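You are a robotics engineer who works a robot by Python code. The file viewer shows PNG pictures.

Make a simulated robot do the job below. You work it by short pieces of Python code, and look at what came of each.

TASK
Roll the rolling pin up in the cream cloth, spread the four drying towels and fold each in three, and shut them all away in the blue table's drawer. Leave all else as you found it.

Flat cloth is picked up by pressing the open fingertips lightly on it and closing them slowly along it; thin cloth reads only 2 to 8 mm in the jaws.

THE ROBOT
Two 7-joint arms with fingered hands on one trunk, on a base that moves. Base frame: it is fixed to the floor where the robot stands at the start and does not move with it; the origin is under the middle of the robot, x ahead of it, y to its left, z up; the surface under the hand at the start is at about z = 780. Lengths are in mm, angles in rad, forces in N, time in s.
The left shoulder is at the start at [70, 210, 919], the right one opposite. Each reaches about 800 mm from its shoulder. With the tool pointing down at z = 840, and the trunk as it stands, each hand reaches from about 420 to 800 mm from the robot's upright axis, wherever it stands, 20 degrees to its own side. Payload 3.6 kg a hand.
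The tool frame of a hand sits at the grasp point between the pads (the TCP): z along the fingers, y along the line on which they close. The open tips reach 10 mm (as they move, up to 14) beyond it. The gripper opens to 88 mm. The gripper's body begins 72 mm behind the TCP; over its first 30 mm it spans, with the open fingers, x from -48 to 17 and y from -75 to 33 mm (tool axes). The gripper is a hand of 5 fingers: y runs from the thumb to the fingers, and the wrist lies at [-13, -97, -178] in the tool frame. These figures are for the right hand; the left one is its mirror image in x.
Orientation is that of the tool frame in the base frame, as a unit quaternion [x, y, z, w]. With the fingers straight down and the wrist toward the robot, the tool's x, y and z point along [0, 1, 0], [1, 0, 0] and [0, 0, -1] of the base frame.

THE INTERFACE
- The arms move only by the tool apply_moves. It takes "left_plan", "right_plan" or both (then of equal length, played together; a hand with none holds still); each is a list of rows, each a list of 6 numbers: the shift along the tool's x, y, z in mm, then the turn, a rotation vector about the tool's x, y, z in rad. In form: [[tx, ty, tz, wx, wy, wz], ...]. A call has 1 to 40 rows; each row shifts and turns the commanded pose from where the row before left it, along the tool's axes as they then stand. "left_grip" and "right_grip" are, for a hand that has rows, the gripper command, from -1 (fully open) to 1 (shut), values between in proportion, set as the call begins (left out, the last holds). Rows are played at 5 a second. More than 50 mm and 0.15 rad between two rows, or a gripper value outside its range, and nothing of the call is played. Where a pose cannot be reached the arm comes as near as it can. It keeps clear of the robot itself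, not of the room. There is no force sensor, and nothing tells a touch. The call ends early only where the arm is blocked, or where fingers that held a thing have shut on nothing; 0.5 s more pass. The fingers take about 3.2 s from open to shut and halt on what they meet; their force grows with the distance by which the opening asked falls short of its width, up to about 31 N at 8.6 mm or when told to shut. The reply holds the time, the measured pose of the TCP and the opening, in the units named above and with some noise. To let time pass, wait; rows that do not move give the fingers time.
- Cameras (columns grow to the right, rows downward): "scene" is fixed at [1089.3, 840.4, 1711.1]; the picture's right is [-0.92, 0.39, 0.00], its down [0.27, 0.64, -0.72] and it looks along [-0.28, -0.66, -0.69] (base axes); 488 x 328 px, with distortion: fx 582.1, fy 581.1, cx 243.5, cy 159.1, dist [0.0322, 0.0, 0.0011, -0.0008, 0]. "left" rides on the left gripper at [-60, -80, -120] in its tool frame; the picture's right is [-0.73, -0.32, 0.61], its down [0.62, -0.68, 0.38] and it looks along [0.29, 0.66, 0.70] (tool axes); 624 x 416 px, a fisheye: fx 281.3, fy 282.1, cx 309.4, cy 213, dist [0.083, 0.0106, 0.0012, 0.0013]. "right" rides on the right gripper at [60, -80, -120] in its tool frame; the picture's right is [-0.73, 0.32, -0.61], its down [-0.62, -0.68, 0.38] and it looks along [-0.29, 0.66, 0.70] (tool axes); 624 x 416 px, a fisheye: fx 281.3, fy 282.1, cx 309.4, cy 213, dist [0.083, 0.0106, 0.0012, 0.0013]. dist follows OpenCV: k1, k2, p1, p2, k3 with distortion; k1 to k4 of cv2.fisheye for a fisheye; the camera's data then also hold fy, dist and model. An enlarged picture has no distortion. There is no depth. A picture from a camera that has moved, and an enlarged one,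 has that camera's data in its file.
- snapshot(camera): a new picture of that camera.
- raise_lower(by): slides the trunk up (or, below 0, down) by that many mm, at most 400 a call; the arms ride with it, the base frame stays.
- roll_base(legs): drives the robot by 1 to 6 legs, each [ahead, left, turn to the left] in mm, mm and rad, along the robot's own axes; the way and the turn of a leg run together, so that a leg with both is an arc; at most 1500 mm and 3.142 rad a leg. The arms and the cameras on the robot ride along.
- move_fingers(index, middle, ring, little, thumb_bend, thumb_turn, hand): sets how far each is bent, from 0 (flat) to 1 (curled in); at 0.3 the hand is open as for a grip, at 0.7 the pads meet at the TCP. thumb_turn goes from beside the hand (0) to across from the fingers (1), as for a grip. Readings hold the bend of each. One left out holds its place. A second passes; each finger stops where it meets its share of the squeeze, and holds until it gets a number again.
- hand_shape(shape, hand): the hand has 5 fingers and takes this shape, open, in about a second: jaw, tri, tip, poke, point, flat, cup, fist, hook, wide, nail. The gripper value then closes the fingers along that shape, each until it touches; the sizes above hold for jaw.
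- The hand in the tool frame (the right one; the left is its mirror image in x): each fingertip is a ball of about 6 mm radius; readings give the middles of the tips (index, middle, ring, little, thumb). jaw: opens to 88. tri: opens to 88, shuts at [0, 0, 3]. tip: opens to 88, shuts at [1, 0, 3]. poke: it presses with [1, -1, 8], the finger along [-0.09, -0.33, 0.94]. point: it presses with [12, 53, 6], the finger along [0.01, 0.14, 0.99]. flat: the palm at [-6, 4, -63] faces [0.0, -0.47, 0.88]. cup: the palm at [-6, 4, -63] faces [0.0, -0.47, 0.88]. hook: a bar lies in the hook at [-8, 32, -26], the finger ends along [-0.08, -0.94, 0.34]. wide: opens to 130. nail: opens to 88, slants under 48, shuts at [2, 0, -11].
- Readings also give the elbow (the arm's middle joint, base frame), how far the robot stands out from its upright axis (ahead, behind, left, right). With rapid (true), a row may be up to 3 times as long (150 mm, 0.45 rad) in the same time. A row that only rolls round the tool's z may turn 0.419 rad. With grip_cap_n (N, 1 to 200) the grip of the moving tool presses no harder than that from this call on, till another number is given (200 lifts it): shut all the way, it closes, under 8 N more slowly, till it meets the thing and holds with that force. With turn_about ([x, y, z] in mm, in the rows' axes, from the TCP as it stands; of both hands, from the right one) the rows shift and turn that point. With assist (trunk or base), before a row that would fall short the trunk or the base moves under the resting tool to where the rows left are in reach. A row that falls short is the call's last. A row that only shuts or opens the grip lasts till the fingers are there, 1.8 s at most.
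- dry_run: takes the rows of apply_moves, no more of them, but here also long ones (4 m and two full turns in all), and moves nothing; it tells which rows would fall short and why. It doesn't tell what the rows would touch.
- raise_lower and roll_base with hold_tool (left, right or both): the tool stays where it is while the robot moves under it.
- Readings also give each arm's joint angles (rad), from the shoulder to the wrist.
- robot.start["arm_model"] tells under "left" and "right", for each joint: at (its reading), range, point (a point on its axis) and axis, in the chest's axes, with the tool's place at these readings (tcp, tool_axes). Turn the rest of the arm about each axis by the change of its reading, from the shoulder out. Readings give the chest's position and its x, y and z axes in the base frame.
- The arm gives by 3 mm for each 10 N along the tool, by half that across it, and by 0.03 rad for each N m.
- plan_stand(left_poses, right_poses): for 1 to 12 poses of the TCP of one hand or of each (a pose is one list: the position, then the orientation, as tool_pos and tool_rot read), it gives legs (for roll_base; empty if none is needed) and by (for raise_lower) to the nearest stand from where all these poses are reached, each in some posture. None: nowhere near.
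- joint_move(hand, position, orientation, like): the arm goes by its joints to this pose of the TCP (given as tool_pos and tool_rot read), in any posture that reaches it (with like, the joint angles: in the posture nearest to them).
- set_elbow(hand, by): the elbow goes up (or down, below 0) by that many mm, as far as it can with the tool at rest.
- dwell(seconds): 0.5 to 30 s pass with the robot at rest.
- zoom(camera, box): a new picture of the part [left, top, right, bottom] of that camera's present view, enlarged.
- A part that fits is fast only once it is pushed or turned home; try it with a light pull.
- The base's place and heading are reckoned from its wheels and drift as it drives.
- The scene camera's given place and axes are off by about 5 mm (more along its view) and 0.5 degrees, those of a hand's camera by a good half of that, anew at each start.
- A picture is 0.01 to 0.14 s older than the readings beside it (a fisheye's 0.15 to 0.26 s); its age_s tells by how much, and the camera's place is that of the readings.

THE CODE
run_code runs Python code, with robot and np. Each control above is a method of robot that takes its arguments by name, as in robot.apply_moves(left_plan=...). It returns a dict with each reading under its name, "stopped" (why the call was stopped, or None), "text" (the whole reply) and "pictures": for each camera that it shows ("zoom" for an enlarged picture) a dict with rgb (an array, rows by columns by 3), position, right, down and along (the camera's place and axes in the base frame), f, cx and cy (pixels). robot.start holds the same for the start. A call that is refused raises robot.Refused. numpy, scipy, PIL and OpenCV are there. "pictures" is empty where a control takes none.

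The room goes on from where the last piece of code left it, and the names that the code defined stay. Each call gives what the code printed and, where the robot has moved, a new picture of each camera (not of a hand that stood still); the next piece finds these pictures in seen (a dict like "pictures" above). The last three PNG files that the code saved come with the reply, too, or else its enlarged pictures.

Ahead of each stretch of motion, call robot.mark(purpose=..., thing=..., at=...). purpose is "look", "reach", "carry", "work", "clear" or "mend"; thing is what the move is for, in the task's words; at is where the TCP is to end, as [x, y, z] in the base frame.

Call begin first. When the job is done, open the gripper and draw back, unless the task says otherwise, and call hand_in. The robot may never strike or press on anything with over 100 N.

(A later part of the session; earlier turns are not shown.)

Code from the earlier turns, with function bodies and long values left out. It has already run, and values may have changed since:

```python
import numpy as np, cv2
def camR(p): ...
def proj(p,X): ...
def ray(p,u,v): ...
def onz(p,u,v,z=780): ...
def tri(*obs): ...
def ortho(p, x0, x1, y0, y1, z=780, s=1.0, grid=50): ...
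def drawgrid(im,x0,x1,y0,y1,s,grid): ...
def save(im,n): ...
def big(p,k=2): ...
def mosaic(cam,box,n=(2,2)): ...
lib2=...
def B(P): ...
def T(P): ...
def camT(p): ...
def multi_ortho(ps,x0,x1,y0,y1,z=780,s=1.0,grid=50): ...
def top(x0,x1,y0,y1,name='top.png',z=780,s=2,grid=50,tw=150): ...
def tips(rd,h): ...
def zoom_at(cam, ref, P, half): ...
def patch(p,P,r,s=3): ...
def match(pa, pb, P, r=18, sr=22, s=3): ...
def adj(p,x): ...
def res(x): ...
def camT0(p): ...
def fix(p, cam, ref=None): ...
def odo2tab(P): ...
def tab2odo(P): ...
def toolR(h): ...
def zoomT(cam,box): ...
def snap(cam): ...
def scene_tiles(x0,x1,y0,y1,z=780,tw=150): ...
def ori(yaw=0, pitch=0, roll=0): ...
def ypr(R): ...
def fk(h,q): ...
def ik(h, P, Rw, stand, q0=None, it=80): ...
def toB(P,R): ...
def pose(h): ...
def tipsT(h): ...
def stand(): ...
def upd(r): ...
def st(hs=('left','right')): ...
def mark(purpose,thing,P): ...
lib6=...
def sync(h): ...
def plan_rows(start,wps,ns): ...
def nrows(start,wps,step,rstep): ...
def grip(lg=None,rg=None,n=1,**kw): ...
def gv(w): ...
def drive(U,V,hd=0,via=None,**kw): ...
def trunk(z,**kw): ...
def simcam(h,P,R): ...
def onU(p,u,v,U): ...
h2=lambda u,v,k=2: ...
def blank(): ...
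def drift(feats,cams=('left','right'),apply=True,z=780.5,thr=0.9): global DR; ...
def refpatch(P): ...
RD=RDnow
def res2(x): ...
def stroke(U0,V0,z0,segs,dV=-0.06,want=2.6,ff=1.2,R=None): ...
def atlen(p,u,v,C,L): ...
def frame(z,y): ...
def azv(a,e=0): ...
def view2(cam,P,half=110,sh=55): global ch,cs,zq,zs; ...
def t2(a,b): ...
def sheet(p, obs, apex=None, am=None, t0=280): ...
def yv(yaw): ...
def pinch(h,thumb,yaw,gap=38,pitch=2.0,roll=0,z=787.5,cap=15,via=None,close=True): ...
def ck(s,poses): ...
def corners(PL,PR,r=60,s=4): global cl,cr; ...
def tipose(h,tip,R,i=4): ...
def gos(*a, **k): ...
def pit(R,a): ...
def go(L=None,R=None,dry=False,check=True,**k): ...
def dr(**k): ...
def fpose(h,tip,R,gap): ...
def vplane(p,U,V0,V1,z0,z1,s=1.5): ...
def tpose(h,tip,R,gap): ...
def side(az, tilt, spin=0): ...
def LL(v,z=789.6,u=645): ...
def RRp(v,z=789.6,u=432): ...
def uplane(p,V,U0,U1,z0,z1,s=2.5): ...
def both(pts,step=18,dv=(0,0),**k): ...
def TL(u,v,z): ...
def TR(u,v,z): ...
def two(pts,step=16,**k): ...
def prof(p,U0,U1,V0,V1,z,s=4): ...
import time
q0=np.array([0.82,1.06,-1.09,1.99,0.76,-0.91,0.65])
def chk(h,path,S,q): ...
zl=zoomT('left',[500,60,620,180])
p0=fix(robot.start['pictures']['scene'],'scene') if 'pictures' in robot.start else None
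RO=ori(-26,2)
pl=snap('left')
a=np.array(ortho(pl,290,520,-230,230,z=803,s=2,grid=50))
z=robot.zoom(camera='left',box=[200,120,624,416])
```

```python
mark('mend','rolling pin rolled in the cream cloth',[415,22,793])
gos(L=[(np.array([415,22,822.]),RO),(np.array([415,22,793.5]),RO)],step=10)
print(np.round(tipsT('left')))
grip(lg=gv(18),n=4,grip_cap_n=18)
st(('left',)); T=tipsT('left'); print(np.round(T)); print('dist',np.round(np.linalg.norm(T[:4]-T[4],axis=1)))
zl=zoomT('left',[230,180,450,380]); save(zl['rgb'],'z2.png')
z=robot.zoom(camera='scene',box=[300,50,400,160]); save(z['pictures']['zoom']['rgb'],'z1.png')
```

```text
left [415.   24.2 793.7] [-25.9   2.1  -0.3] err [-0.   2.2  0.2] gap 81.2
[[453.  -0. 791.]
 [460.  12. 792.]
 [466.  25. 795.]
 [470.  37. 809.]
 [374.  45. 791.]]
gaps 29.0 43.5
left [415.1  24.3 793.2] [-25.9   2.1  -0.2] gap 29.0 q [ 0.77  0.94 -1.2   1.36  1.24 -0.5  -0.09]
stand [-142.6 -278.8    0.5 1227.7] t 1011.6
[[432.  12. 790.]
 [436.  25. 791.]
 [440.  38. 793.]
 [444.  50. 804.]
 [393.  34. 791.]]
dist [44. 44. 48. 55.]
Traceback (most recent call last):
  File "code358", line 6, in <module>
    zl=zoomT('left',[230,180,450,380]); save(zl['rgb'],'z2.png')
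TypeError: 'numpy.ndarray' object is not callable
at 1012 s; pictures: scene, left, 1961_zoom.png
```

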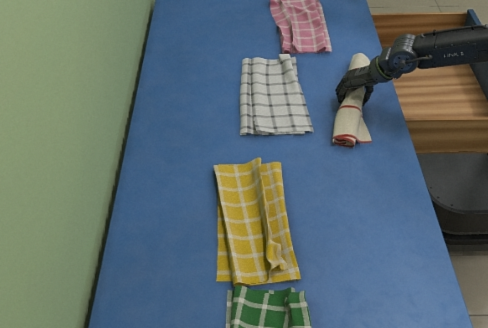

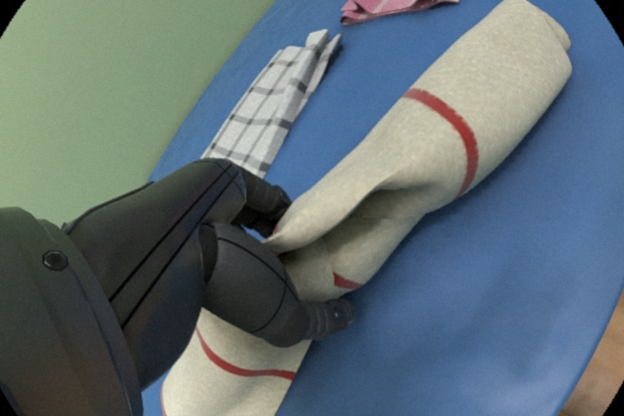

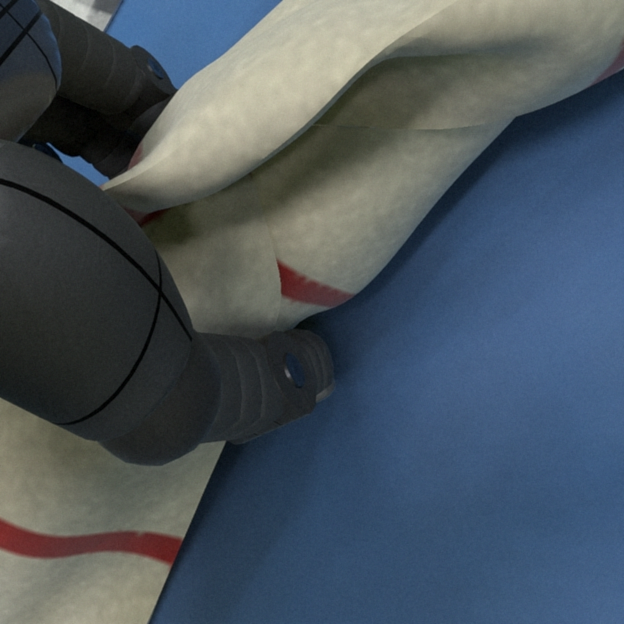

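```python
import dis,types
users=[(k,v) for k,v in list(globals().items()) if isinstance(v,types.FunctionType) and 'T' in v.__code__.co_names]
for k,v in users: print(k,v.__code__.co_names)
dis.dis(zoomT); 
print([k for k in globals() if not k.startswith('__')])
```

```text
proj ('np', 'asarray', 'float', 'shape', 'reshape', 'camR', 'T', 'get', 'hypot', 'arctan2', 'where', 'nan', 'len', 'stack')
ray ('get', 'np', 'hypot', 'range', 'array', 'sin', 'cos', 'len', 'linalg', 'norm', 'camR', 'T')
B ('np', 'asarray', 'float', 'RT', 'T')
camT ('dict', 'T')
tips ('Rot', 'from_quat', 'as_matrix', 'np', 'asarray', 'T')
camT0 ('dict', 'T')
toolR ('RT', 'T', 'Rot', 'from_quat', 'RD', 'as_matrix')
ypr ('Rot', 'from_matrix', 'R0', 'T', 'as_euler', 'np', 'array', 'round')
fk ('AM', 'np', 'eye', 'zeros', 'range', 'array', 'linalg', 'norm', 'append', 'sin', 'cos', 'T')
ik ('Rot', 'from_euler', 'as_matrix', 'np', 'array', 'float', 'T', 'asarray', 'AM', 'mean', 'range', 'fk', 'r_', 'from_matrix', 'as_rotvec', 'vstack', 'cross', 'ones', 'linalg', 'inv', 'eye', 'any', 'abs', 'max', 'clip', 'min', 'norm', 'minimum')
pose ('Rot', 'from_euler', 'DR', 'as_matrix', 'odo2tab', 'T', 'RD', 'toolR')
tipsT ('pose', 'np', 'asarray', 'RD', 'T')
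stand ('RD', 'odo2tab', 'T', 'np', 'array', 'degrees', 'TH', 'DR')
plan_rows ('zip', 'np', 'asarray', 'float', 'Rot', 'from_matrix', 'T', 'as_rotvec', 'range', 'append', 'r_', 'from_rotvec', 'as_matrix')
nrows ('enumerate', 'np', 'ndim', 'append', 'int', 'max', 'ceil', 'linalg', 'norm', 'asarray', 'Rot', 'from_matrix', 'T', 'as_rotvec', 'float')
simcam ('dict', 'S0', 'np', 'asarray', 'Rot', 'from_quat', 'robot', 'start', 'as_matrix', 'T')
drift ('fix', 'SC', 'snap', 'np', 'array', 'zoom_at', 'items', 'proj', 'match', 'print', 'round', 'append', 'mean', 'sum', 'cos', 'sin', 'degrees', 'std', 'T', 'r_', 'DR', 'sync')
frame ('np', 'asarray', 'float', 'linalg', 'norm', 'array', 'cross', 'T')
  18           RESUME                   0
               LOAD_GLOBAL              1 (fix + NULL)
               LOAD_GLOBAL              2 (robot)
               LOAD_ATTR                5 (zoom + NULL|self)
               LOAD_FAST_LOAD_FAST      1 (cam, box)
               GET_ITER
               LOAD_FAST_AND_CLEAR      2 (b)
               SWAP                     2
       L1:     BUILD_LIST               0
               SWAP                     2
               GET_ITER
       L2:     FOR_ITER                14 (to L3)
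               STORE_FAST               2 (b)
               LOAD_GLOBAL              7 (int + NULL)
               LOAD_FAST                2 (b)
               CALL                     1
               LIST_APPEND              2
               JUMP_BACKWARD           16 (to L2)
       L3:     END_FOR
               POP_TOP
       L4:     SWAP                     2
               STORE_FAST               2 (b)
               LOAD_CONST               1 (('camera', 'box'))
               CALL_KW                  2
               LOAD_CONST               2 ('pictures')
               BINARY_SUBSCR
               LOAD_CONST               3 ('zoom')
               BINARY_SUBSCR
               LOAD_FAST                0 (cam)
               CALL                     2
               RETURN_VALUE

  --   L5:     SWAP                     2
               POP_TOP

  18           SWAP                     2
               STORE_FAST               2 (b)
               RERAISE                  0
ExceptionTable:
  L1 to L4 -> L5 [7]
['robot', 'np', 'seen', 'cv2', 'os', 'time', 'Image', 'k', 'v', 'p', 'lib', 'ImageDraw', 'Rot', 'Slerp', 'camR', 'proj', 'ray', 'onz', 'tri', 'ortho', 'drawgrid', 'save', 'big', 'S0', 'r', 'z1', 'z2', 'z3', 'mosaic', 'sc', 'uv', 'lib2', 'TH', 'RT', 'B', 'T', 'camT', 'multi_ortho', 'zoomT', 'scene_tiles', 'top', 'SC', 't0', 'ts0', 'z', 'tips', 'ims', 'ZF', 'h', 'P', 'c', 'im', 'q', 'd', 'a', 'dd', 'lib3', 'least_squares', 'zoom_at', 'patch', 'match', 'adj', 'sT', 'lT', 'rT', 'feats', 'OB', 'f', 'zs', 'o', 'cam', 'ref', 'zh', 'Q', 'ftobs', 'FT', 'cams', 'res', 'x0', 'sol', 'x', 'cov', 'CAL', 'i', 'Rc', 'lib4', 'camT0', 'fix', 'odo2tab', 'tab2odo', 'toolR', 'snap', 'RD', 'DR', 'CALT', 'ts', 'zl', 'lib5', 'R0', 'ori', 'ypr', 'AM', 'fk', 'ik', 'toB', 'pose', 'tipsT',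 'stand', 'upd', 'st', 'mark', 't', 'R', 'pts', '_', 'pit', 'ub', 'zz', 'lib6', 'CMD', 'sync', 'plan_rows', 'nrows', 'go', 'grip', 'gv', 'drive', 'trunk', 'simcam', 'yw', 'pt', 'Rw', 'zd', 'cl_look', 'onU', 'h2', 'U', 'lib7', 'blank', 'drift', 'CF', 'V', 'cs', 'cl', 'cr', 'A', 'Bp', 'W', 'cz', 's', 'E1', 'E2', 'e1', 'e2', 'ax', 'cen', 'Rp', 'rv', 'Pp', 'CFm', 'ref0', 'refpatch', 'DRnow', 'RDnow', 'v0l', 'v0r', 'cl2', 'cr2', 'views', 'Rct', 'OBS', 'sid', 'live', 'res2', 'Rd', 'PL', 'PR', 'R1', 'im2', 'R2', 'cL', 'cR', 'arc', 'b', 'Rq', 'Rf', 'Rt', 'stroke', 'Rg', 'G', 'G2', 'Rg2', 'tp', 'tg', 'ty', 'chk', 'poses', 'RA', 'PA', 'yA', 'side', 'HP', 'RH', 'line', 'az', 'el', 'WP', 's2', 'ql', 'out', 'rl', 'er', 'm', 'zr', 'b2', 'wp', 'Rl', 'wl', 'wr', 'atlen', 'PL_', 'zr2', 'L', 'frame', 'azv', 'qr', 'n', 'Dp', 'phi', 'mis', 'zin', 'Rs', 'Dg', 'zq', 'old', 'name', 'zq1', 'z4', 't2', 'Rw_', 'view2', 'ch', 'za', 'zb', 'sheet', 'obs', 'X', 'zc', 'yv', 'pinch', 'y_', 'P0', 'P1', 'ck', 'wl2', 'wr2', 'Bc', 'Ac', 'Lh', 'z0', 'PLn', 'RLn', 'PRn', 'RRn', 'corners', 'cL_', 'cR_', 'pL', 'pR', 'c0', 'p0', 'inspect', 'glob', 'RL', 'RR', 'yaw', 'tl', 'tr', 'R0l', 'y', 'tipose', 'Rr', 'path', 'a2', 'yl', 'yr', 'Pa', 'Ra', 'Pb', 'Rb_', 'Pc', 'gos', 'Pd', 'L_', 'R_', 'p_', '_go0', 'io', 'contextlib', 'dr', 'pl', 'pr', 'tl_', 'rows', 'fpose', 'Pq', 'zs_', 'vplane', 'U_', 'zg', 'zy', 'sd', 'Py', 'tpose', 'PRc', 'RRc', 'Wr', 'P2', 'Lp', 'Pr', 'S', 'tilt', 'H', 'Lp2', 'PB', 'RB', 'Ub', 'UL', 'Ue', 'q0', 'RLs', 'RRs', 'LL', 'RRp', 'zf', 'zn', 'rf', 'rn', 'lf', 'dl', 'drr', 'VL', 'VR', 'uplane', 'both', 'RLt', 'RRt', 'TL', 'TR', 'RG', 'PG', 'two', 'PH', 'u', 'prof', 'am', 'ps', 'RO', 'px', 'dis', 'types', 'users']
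at 1012 s; pictures: none, as the robot has not moved
```

```python
ls=[l for l in lib2.split('\n') if l.startswith('def T(') or l.startswith('def B(')]
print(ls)
exec([l for l in ls if l.startswith('def T(')][0])
print(T(B([1,2,3])))
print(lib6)
```

```text
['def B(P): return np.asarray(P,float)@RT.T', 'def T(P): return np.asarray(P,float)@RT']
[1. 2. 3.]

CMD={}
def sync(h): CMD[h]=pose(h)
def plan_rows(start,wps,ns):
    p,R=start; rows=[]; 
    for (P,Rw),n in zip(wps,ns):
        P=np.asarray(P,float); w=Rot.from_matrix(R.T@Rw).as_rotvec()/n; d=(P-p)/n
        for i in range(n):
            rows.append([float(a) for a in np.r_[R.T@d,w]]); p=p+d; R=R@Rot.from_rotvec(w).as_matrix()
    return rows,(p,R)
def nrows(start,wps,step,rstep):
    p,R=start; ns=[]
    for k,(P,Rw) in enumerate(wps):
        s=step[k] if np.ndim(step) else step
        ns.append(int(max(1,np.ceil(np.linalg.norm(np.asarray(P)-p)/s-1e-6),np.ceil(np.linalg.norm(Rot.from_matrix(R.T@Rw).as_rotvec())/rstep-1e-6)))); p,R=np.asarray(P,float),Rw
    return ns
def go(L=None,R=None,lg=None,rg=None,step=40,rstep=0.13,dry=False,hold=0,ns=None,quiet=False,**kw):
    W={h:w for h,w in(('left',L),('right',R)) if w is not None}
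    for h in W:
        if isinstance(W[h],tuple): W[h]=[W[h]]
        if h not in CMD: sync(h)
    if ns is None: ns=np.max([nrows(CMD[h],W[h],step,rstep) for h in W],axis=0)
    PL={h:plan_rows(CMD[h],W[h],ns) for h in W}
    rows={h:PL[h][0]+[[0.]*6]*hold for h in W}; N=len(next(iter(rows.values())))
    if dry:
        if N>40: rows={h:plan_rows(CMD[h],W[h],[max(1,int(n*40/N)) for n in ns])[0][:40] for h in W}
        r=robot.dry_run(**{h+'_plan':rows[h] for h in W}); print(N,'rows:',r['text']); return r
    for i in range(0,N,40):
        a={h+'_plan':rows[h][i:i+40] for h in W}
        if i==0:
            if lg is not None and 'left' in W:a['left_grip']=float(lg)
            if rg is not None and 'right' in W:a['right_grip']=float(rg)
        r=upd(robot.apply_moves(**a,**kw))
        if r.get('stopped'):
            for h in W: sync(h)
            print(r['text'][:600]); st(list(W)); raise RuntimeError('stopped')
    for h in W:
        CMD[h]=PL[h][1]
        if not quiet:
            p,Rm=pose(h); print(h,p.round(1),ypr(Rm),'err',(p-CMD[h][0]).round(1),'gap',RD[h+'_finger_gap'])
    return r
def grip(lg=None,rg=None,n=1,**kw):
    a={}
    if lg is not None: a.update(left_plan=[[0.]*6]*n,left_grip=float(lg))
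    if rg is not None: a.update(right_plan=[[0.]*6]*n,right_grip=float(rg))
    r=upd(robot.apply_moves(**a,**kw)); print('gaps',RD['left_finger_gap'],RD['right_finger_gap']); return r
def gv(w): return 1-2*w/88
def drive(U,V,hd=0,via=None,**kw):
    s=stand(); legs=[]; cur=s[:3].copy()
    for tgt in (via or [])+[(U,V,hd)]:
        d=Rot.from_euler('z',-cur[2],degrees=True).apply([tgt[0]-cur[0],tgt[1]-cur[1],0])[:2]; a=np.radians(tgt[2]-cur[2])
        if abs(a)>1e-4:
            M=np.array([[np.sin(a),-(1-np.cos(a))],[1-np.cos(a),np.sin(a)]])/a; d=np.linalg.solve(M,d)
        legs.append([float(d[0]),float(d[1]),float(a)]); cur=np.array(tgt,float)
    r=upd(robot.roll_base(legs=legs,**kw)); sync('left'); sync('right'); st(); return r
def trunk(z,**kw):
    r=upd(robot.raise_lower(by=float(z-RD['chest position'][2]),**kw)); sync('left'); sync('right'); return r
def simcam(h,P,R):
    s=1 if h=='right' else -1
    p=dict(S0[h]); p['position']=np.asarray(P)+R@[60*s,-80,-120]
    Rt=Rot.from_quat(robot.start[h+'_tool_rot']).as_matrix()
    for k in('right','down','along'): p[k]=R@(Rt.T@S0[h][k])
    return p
at 1012 s; pictures: none, as the robot has not moved
```

```python
def tipinfo(h='left'):
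    t=np.asarray(RD[[k for k in RD if k.startswith(h) and 'tip' in k][0]]); 
    print('tips y',np.round(t[:,1],1),'z',np.round(t[:,2],1),'dist',np.round(np.linalg.norm(t[:4]-t[4],axis=1),1))
tipinfo()
mark('carry','rolling pin rolled in the cream cloth',[415,22,830])
go(L=[(np.array([415,22,830.]),RO)],step=7,hold=2)
tipinfo()
pl=snap('left'); save(pl['rgb'],'l.png')
z=robot.zoom(camera='scene',box=[300,40,400,160]); save(z['pictures']['zoom']['rgb'],'z1.png')
```

```text
tips y [ 20.   18.5  16.7  14.6 -24.3] z [  3.5   3.1   0.9 -10.3   1.4] dist [44.4 44.3 48.  55.1]
left [415.5  24.  830.5] [-25.9   2.1  -0.2] err [0.5 2.  0.5] gap 26.0
tips y [ 19.8  17.2  14.7  14.6 -24. ] z [  3.9   3.    0.5 -10.3   3.8] dist [43.8 43.2 47.  56.6]
at 1014 s; pictures: scene, left, l.png, z1.png
```

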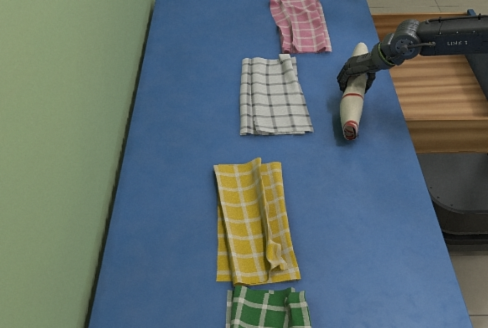

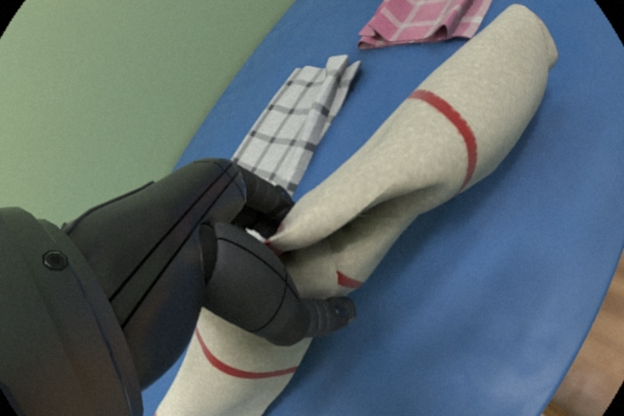

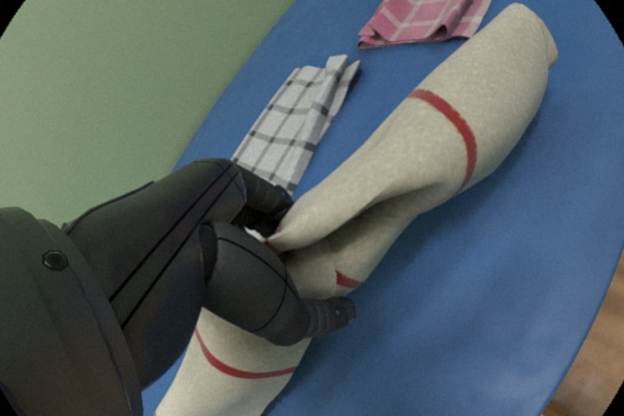

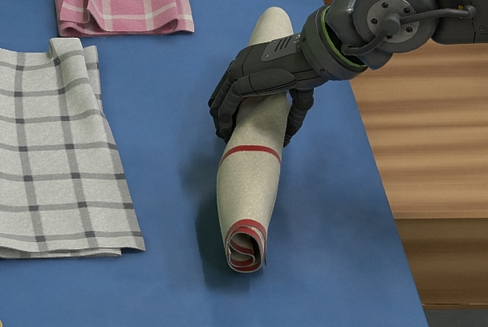

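```python
ps=snap('scene')
e1=onz(ps,350,131,828); e2=onz(ps,360,47,835); print(np.round(e1),np.round(e2),'yaw',np.degrees(np.arctan2(-(e1-e2)[0],(e1-e2)[1])))
go(L=[(np.array([405,12,834.]),RO)],step=16); tipinfo()
t=np.asarray(RD[[k for k in RD if k.startswith('left') and 'tip' in k][0]])
if 38<np.linalg.norm(t[1]-t[4])<47 and t[4,1]>-30:
    mark('carry','rolling pin rolled in the cream cloth',[170,-225,700])
    go(L=[(np.array([300,-110,838.]),ori(-18,2)),(np.array([225,-195,832.]),ori(-13,2)),(np.array([185,-220,770.]),ori(-13,2)),(np.array([170,-225,700.]),ori(-18,2))],step=20)
    tipinfo()
pl=snap('left'); pr=snap('right')
top(-80,400,-560,60,'top.png',z=700,s=1.6)
```

```text
[447. 180. 828.] [ 374. -159.  835.] yaw -12.083685306530173
left [405.5  14.  834.5] [-25.9   2.1  -0. ] err [0.5 2.  0.5] gap 25.8
tips y [ 20.2  17.2  14.7  14.6 -24. ] z [  2.9   3.    0.5 -10.2   3.8] dist [44.2 43.2 47.  56.4]
left [ 169.7 -223.6  700.5] [-17.9   2.2   0. ] err [-0.3  1.4  0.5] gap 25.8
tips y [ 20.2  17.2  14.7  15.5 -22.5] z [  2.9   3.    0.5 -10.3   3.1] dist [42.7 41.6 45.3 55.9]
at 1024 s; pictures: scene, left, top.png
```

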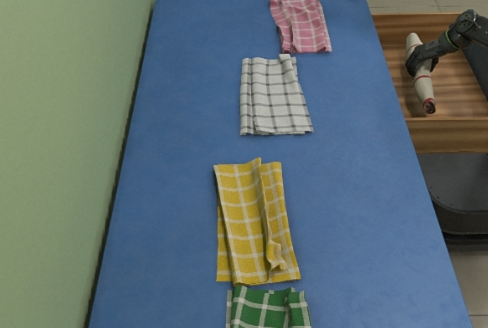

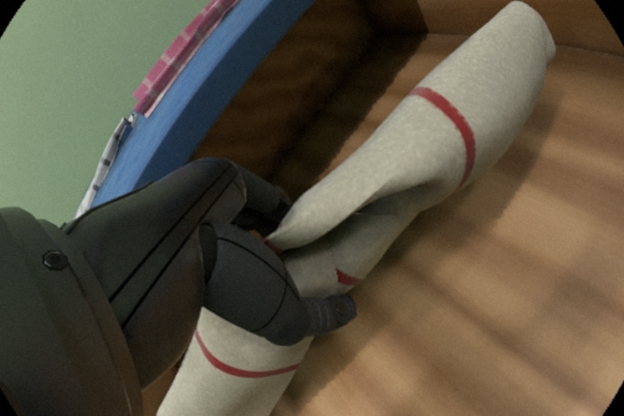

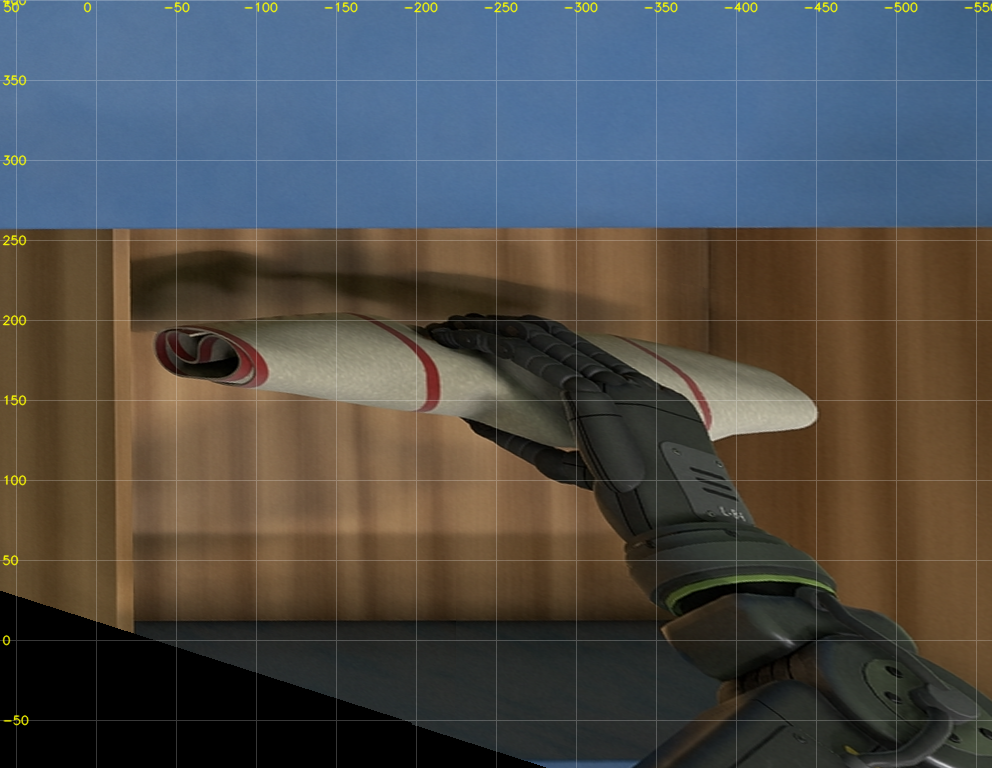

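```python
save(np.array(ortho(pl,-80,450,-600,-100,z=630,s=1.6,grid=50)),'lo.png')
top(-80,400,-560,60,'top.png',z=630,s=1.2)
```

```text
at 1024 s; pictures: lo.png, top.png
```

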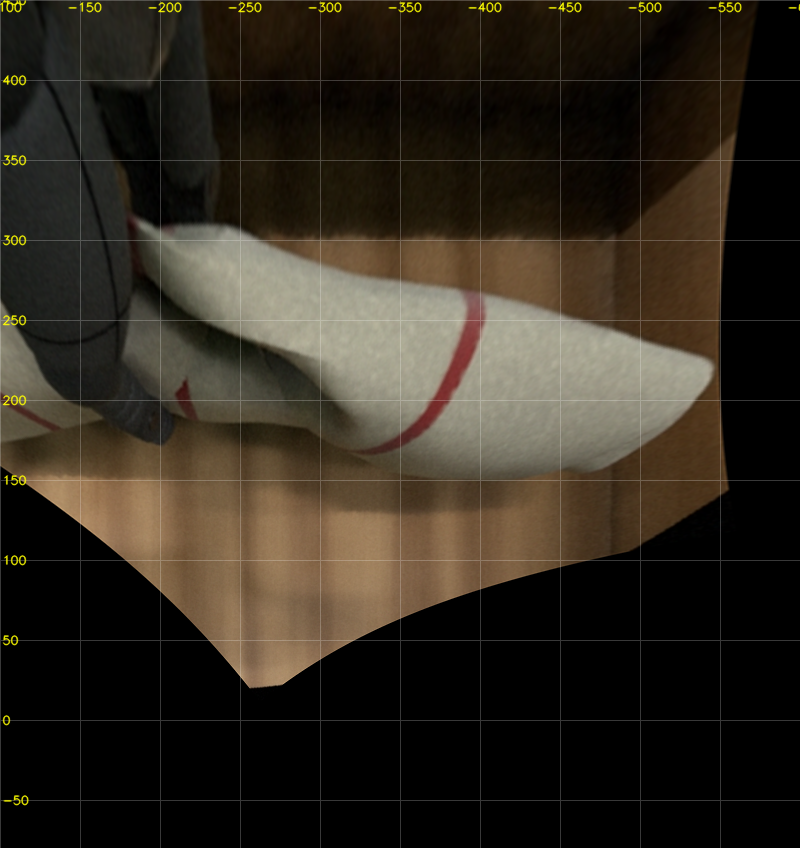

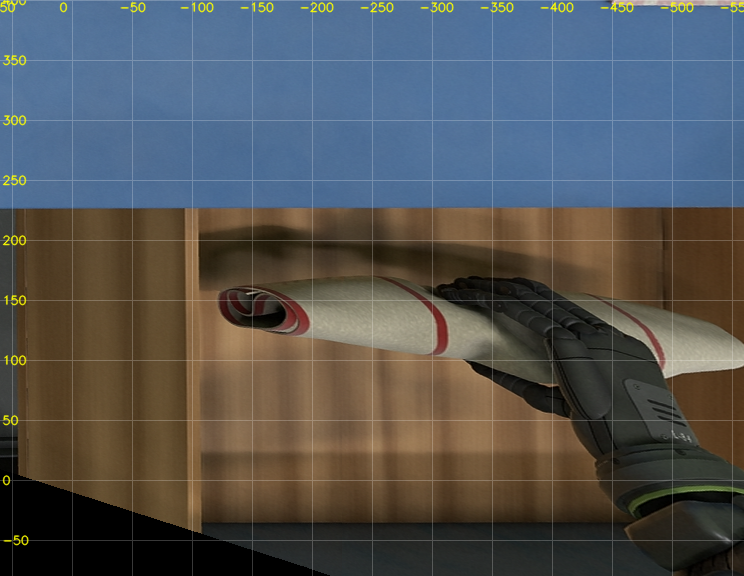

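```python
mark('carry','rolling pin rolled in the cream cloth',[175,-414,647])
go(L=[(np.array([168,-268,684.]),ori(-48,2)),(np.array([172,-335,679.]),ori(-75,2)),(np.array([175,-410,674.]),ori(-103,2))],step=16,rstep=0.09)
go(L=[(np.array([175,-414,647.]),ori(-103,2))],step=8)
tipinfo(); st(('left',))
pl=snap('left'); pr=snap('right')
z=robot.zoom(camera='scene',box=[370,0,488,120]); save(z['pictures']['zoom']['rgb'],'z1.png')
zl=zoomT('left',[230,180,450,380]); save(zl['rgb'],'z2.png')
```

```text
left [ 175.2 -408.8  674. ] [-103.1    2.     0.1] err [ 0.2  1.2 -0. ] gap 25.5
left [ 175.1 -411.9  646.7] [-103.     2.     0.1] err [ 0.1  2.1 -0.3] gap 25.8
tips y [ 19.   16.8  14.7  15.5 -21.6] z [  2.8   2.9   0.5 -10.3   1.2] dist [40.6 40.7 45.4 56. ]
left [ 175.1 -411.9  646.7] [-103.     2.     0.1] gap 25.8 q [ 1.05 -0.21 -2.54  1.    0.16  0.18  1.09]
stand [-142.6 -278.8    0.5 1228.1] t 1030.1
at 1030 s; pictures: scene, left, z1.png, z2.png
```

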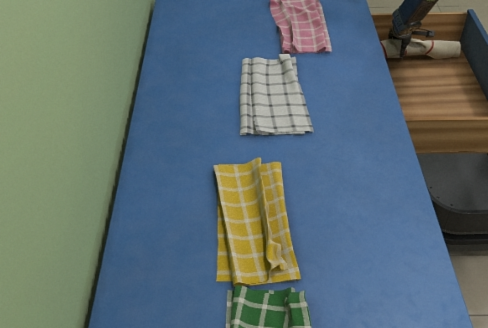

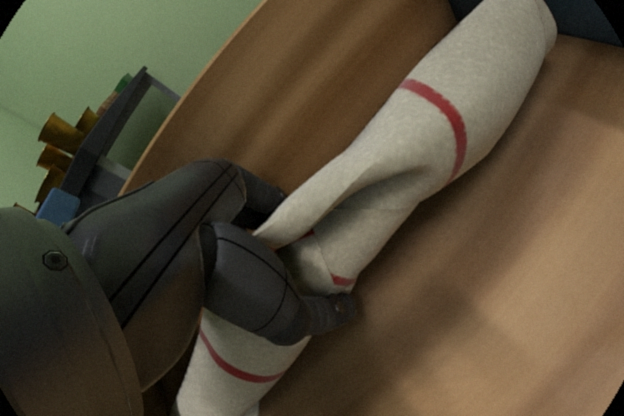

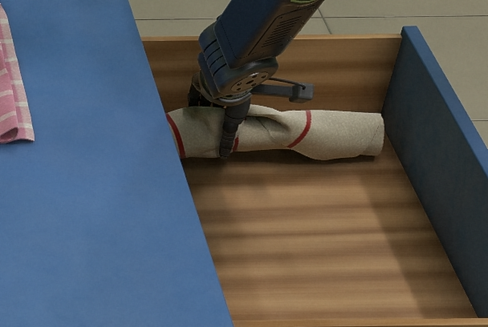

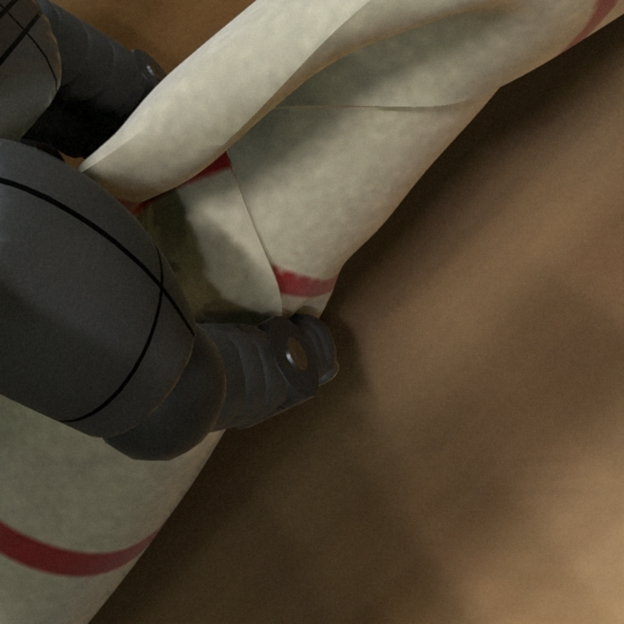

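```python
RD_=ori(-103,2)
gos(L=[(np.array([175,-414,643.5]),RD_)],step=4)
mark('clear','rolling pin rolled in the cream cloth',[175,-410,720])
grip(lg=gv(66),n=3); tipinfo()
go(L=[(np.array([175,-412,680.]),RD_),(np.array([175,-405,720.]),ori(-98,2))],step=12)
z=robot.zoom(camera='scene',box=[370,0,488,120]); save(z['pictures']['zoom']['rgb'],'z1.png')
```

```text
left [ 175.  -412.6  643.4] [-103.     2.     0.1] err [ 0.   1.4 -0.1] gap 25.8
gaps 65.5 43.5
tips y [ 39.   38.7  39.6  39.4 -39.7] z [  2.6   3.7  -0.3 -12.4   1.8] dist [78.8 79.  82.7 88.3]
left [ 175.6 -402.7  720.3] [-98.4   1.9   0.2] err [0.6 2.3 0.3] gap 65.5
at 1035 s; pictures: scene, left, z1.png
```

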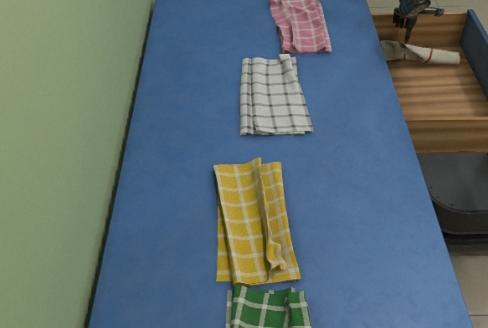

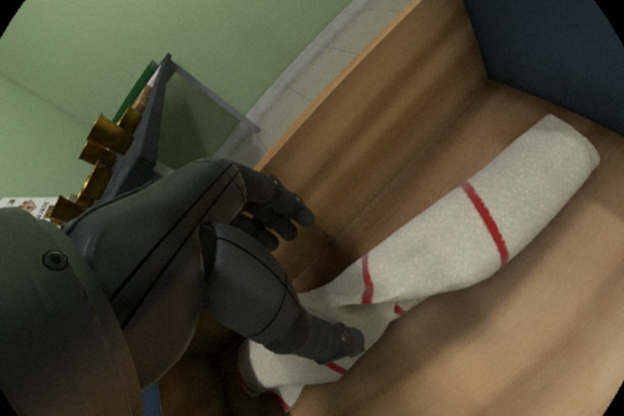

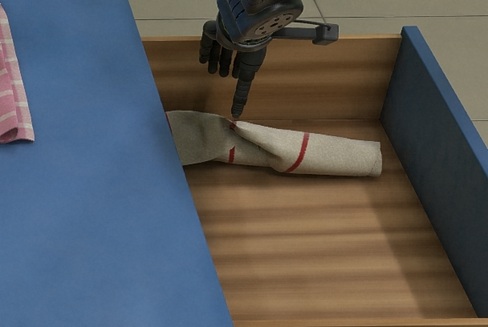

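```python
pl=snap('left')
save(np.array(ortho(pl,-80,420,-560,-250,z=650,s=1.8,grid=50)),'lo.png')
top(-80,400,-560,60,'top.png',z=650,s=1.4)
zl=zoomT('left',[200,290,400,416]); save(zl['rgb'],'z2.png')
```

```text
at 1035 s; pictures: lo.png, top.png, z2.png
```

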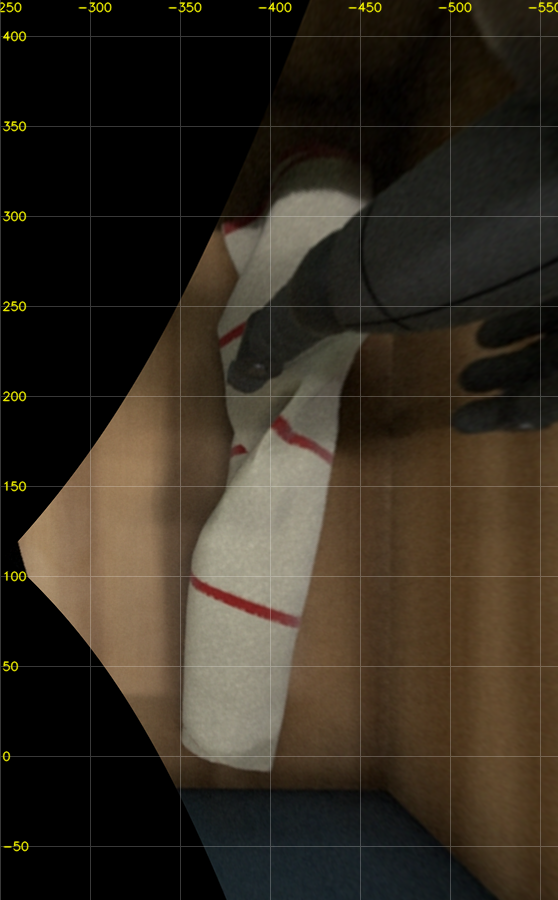

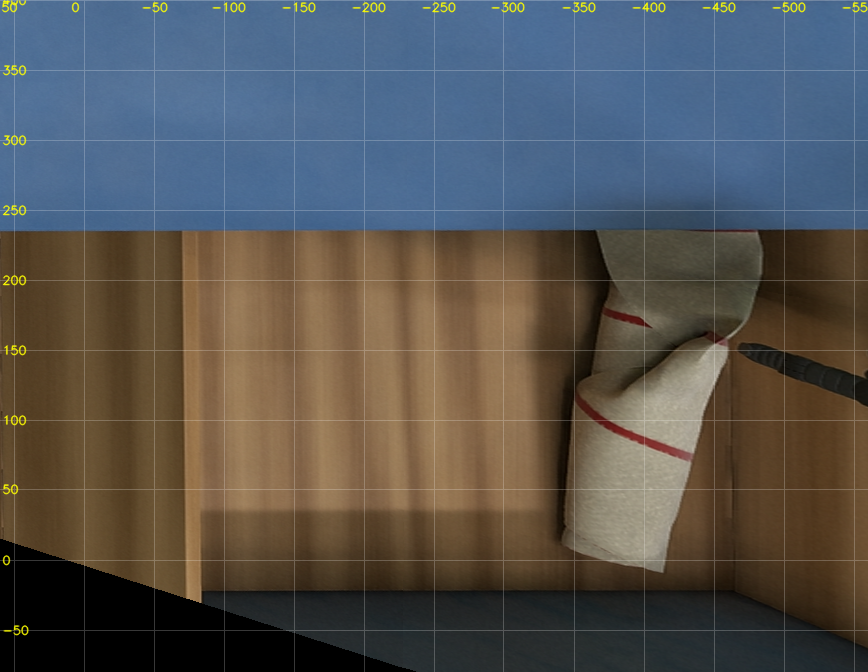

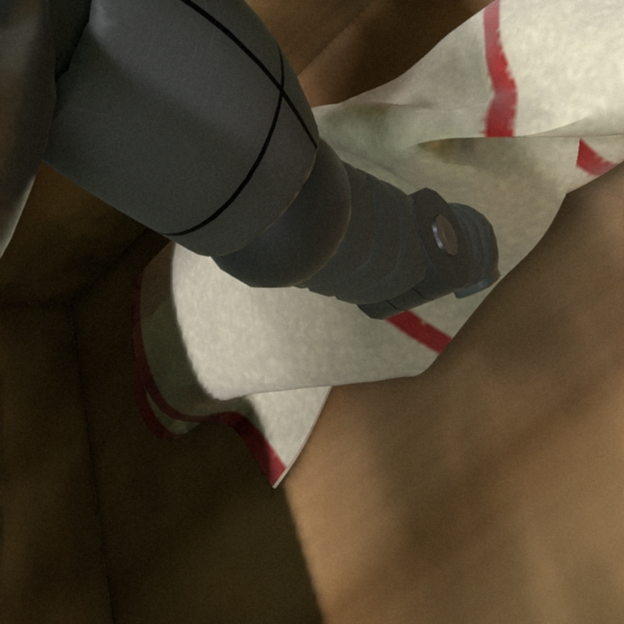

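```python
RL=ori(0,2); RR=ori(0,2)
PL,_=pinch('left',(444,-246),0,gap=45); PR,_=pinch('right',(444,-478),0,gap=45)
print(PL,PR)
q=np.array([0.56,0.9,-0.87,1.9,0.42,-1.01,0.86])
for S in [(-143,-279,0,1228),(-143,-190,0,1228)]:
    print(S); chk('right',[((470,-478,935),RR),((262,-295,935),RR),((262,-295,785),RR),((135,-295,640),RR)],S,q)
    chk('left',[((470,-246,935),RR),((262,-63,935),RR),((262,-63,785),RR),((135,-63,640),RR)],S,q0)
mark('reach','pink towel',[472,-246,830])
up=np.array([0,0,42.])
go(L=[(np.array([178,-380,805.]),ori(-80,2)),(np.array([310,-280,850.]),ori(-30,2)),(PL+up,RL)],
   R=[(np.array([410,-502,880.]),ori(4,7)),(np.array([440,-492,860.]),ori(2,5)),(PR+up,RR)],lg=gv(45),rg=gv(45),step=26)
st()
pl=snap('left'); pr=snap('right')
save(np.vstack([np.array(ortho(p,400,620,-560,-170,z=784,s=2.4,grid=20)) for p in (pl,pr)]),'o.png')
```

```text
[ 472.5 -246.   787.5] [ 472.5 -478.   787.5]
(-143, -279, 0, 1228)
[ 470 -478  935] err 0.0 0.000 margin 0.39 [ 1.23  0.78 -1.47  1.6   0.75 -1.02  1.03] elbow [ 152. -684. 1153.]
[ 262 -295  935] err 0.0 0.000 margin 0.11 [ 1.82  0.21 -2.24  2.22  0.75 -1.31  2.27] elbow [ 224. -531. 1287.]
[ 262 -295  785] err 0.0 0.000 margin 0.03 [ 1.12  0.35 -2.03  1.88  0.25 -1.38  1.97] elbow [ 187. -569. 1087.]
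[ 135 -295  640] err 0.0 0.000 margin 0.39 [-0.14  0.26 -1.04  1.57 -0.68 -1.02  1.35] elbow [-101. -543.  926.]
[ 470 -246  935] err 0.0 0.000 margin 0.32 [ 1.44  0.34 -1.77  1.45  0.79 -1.1   1.38] elbow [ 220.    8. 1185.]
[262 -63 935] err 0.0 0.000 margin 0.08 [ 1.2   1.23 -1.68  2.43  0.45 -1.22  1.45] elbow [  45.  210. 1178.]
[262 -63 785] err 0.0 0.000 margin 0.39 [ 0.59  1.04 -1.42  2.06  0.05 -1.02  1.47] elbow [  28.  181. 1081.]
[135 -63 640] err 0.0 0.000 margin 0.58 [-0.04  0.85 -1.17  1.75 -0.56 -0.83  1.69] elbow [ -73.  145. 1006.]
(-143, -190, 0, 1228)
[ 470 -478  935] err 0.0 0.000 margin 0.45 [ 1.06  0.92 -1.22  1.56  0.83 -0.96  0.74] elbow [ 110. -629. 1137.]
[ 262 -295  935] err 0.0 0.000 margin 0.06 [ 1.68  0.66 -2.18  2.37  0.54 -1.36  1.99] elbow [ 183. -568. 1240.]
[ 262 -295  785] err 0.0 0.000 margin 0.11 [ 0.71  0.72 -1.57  2.02  0.04 -1.3   1.56] elbow [  89. -580. 1039.]
[ 135 -295  640] err 0.0 0.000 margin 0.44 [-0.11  0.54 -1.09  1.71 -0.59 -0.97  1.46] elbow [ -91. -535.  952.]
[ 470 -246  935] err 0.0 0.000 margin 0.29 [ 1.45  0.07 -1.79  1.22  0.83 -1.12  1.42] elbow [ 230.   14. 1185.]
[262 -63 935] err 0.0 0.000 margin 0.06 [ 1.6   0.79 -2.11  2.4   0.5  -1.36  1.88] elbow [ 160.  220. 1222.]
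[262 -63 785] err 0.0 0.000 margin 0.16 [ 0.67  0.79 -1.52  2.04  0.03 -1.25  1.53] elbow [  75.  217. 1044.]
[135 -63 640] err 0.0 0.000 margin 0.46 [-0.09  0.61 -1.11  1.72 -0.57 -0.96  1.51] elbow [-85. 174. 961.]
left [ 472.8 -243.6  830.2] [ 0.1  2.  -0.2] err [0.3 2.4 0.7] gap 44.6
right [ 472.5 -476.9  829.9] [0.2 2.2 0. ] err [-0.   1.1  0.4] gap 43.7
left [ 472.8 -243.6  830.2] [ 0.1  2.  -0.2] gap 44.6 q [ 1.28  0.26 -1.87  1.24  0.64 -0.92  1.47]
right [ 472.5 -476.9  829.9] [0.2 2.2 0. ] gap 43.7 q [ 0.71  0.58 -0.92  1.41  0.43 -0.99  0.76]
stand [-142.6 -278.8    0.5 1228. ] t 1040.1
at 1040 s; pictures: scene, right, left, o.png
```

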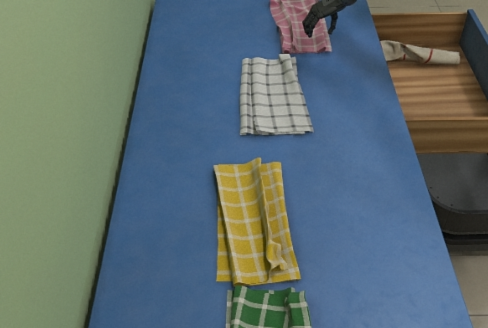

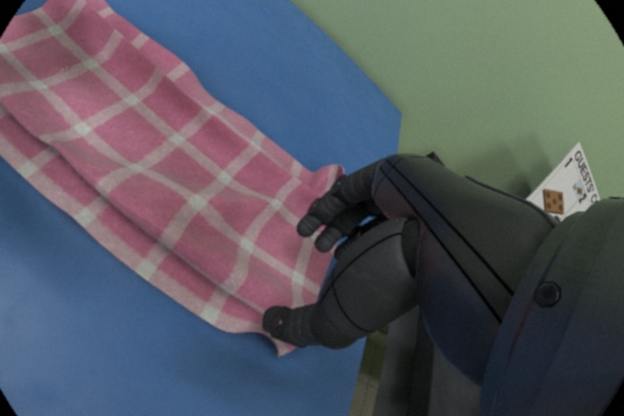

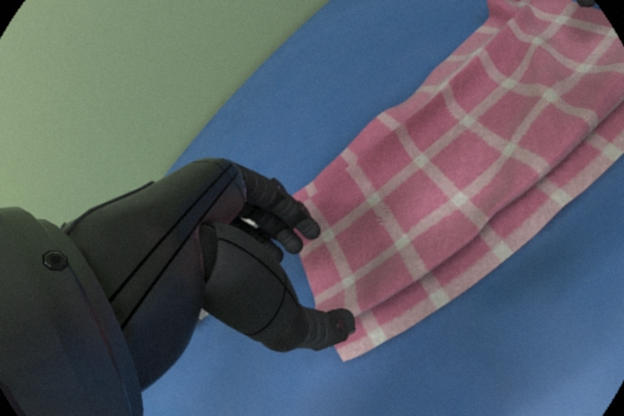

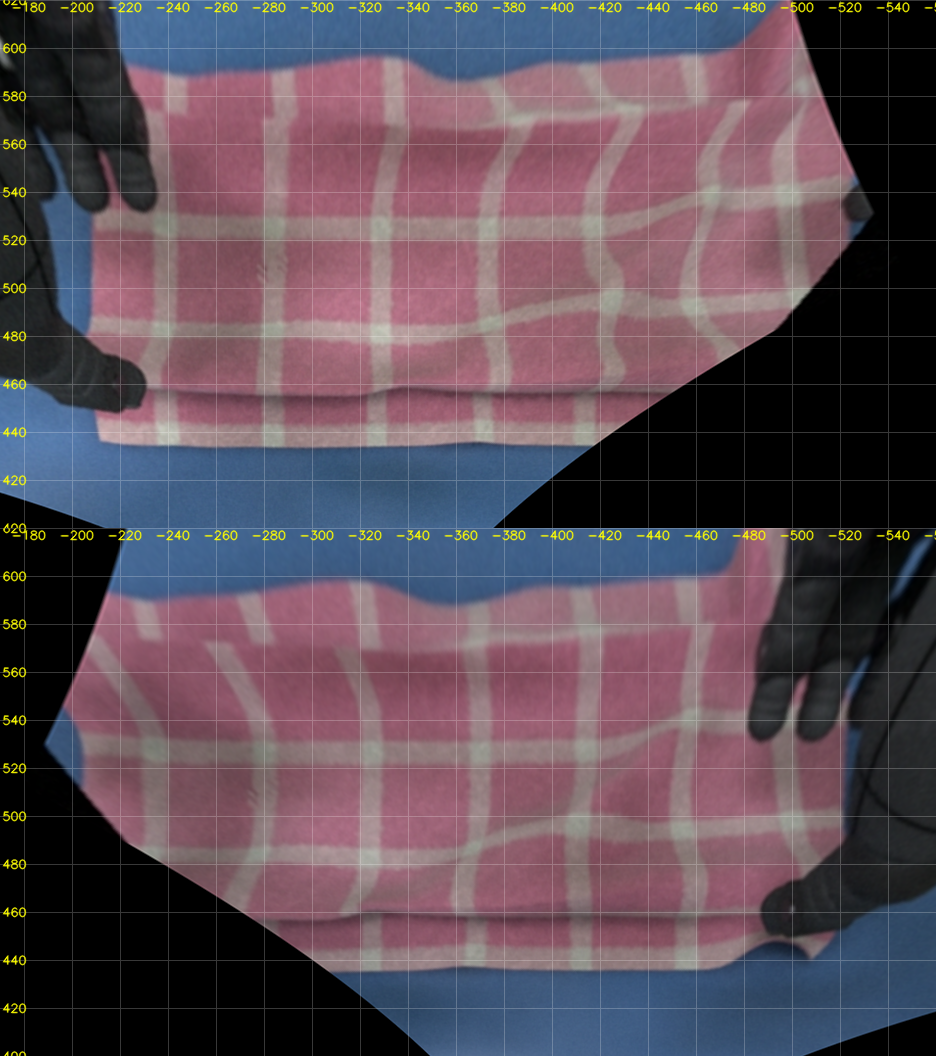

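```python
RL=ori(0,4.5); RR=ori(0,4.5)
PL=np.array([471.5,-248,789.]); PR=np.array([472.5,-474,789.])
mark('reach','pink towel',PL)
gos(L=[(PL,RL)],R=[(PR,RR)],step=10,grip_cap_n=15)
print(np.round(tipsT('left')[[0,1,4]]),np.round(tipsT('right')[[0,1,4]]))
mark('work','pink towel',PL+[16,0,0])
sh=np.array([15,0,0.])
gos(L=[(PL+sh,RL)],R=[(PR+sh,RR)],lg=gv(15),rg=gv(15),step=2.7,hold=2)
def pv():
    a=zoomT('left',[250,180,430,350])['rgb']; b=zoomT('right',[194,180,374,350])['rgb']; save(np.hstack([a,b]),'pv.png')
pv()
```

```text
left [ 470.8 -246.4  792.1] [ 0.1  4.7 -0.1] err [-0.7  1.6  3.1] gap 44.6
right [ 471.6 -472.7  792.1] [ 0.2  4.2 -0. ] err [-0.9  1.3  3.1] gap 43.2
[[ 500. -251.  792.]
 [ 499. -237.  792.]
 [ 443. -247.  788.]] [[ 500. -467.  791.]
 [ 500. -482.  790.]
 [ 443. -474.  788.]]
left [ 486.3 -246.6  790.6] [ 0.1  4.7 -0.2] err [-0.2  1.4  1.6] gap 8.3
right [ 486.7 -472.6  790.8] [0.2 4.3 0.1] err [-0.8  1.4  1.8] gap 9.0
at 1044 s; pictures: scene, right, left, pv.png
```

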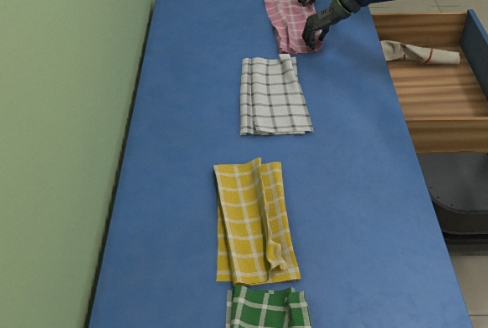

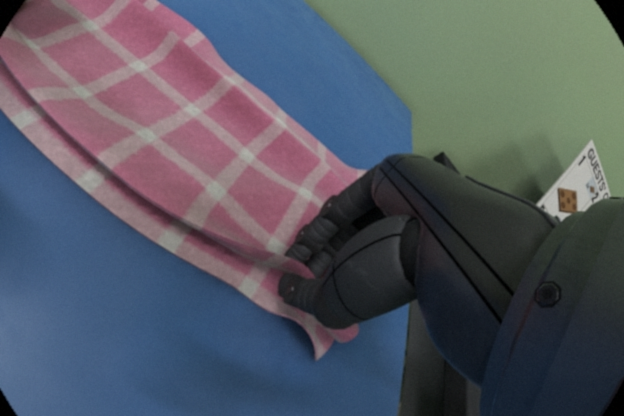

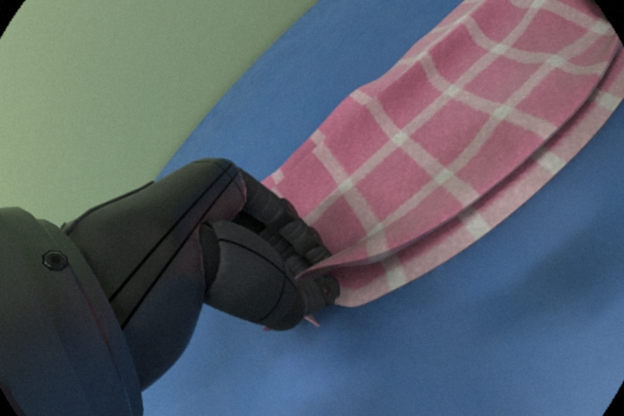

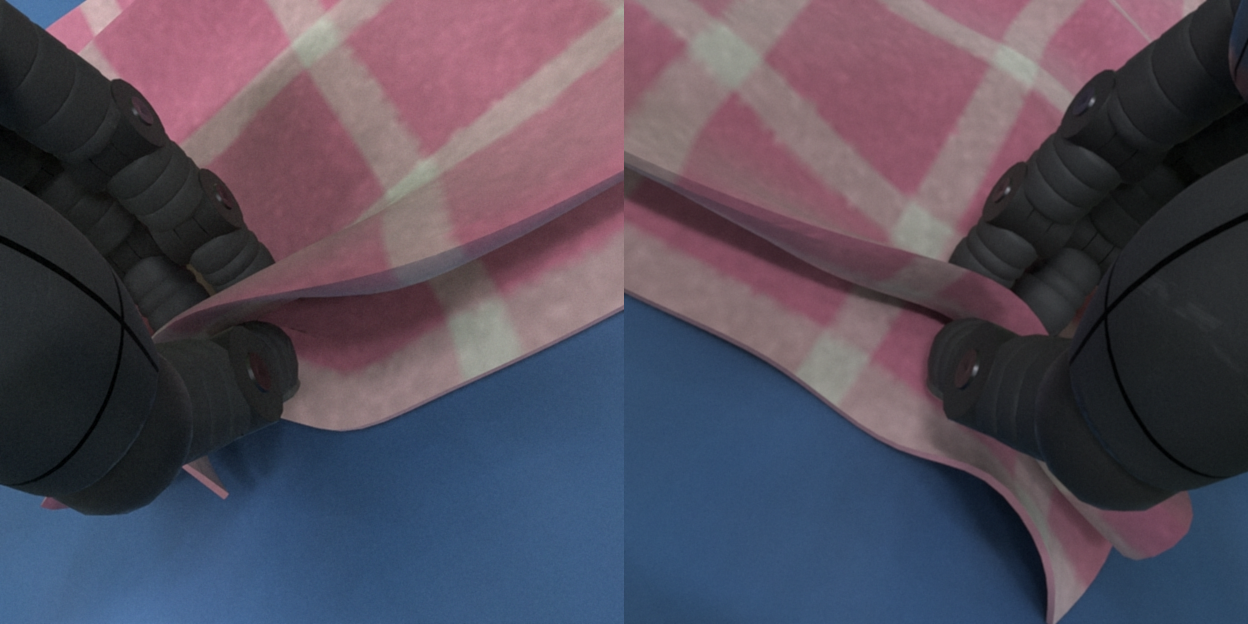

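```python
grip(lg=1,rg=1,n=3,grip_cap_n=13)
mark('carry','pink towel',PL+sh+[5,0,32])
u=np.array([5,0,32.])
gos(L=[(PL+sh+u,RL)],R=[(PR+sh+u,RR)],step=8)
pv()
z=robot.zoom(camera='scene',box=[255,0,355,70]); save(z['pictures']['zoom']['rgb'],'z1.png')
```

```text
gaps 0.9 2.5
left [ 491.2 -245.4  821.8] [ 0.2  4.7 -0.2] err [-0.3  2.6  0.8] gap 0.0
right [ 492.2 -472.6  821. ] [ 0.2  4.2 -0. ] err [-0.3  1.4 -0. ] gap 1.2
at 1048 s; pictures: scene, right, left, pv.png, z1.png
```

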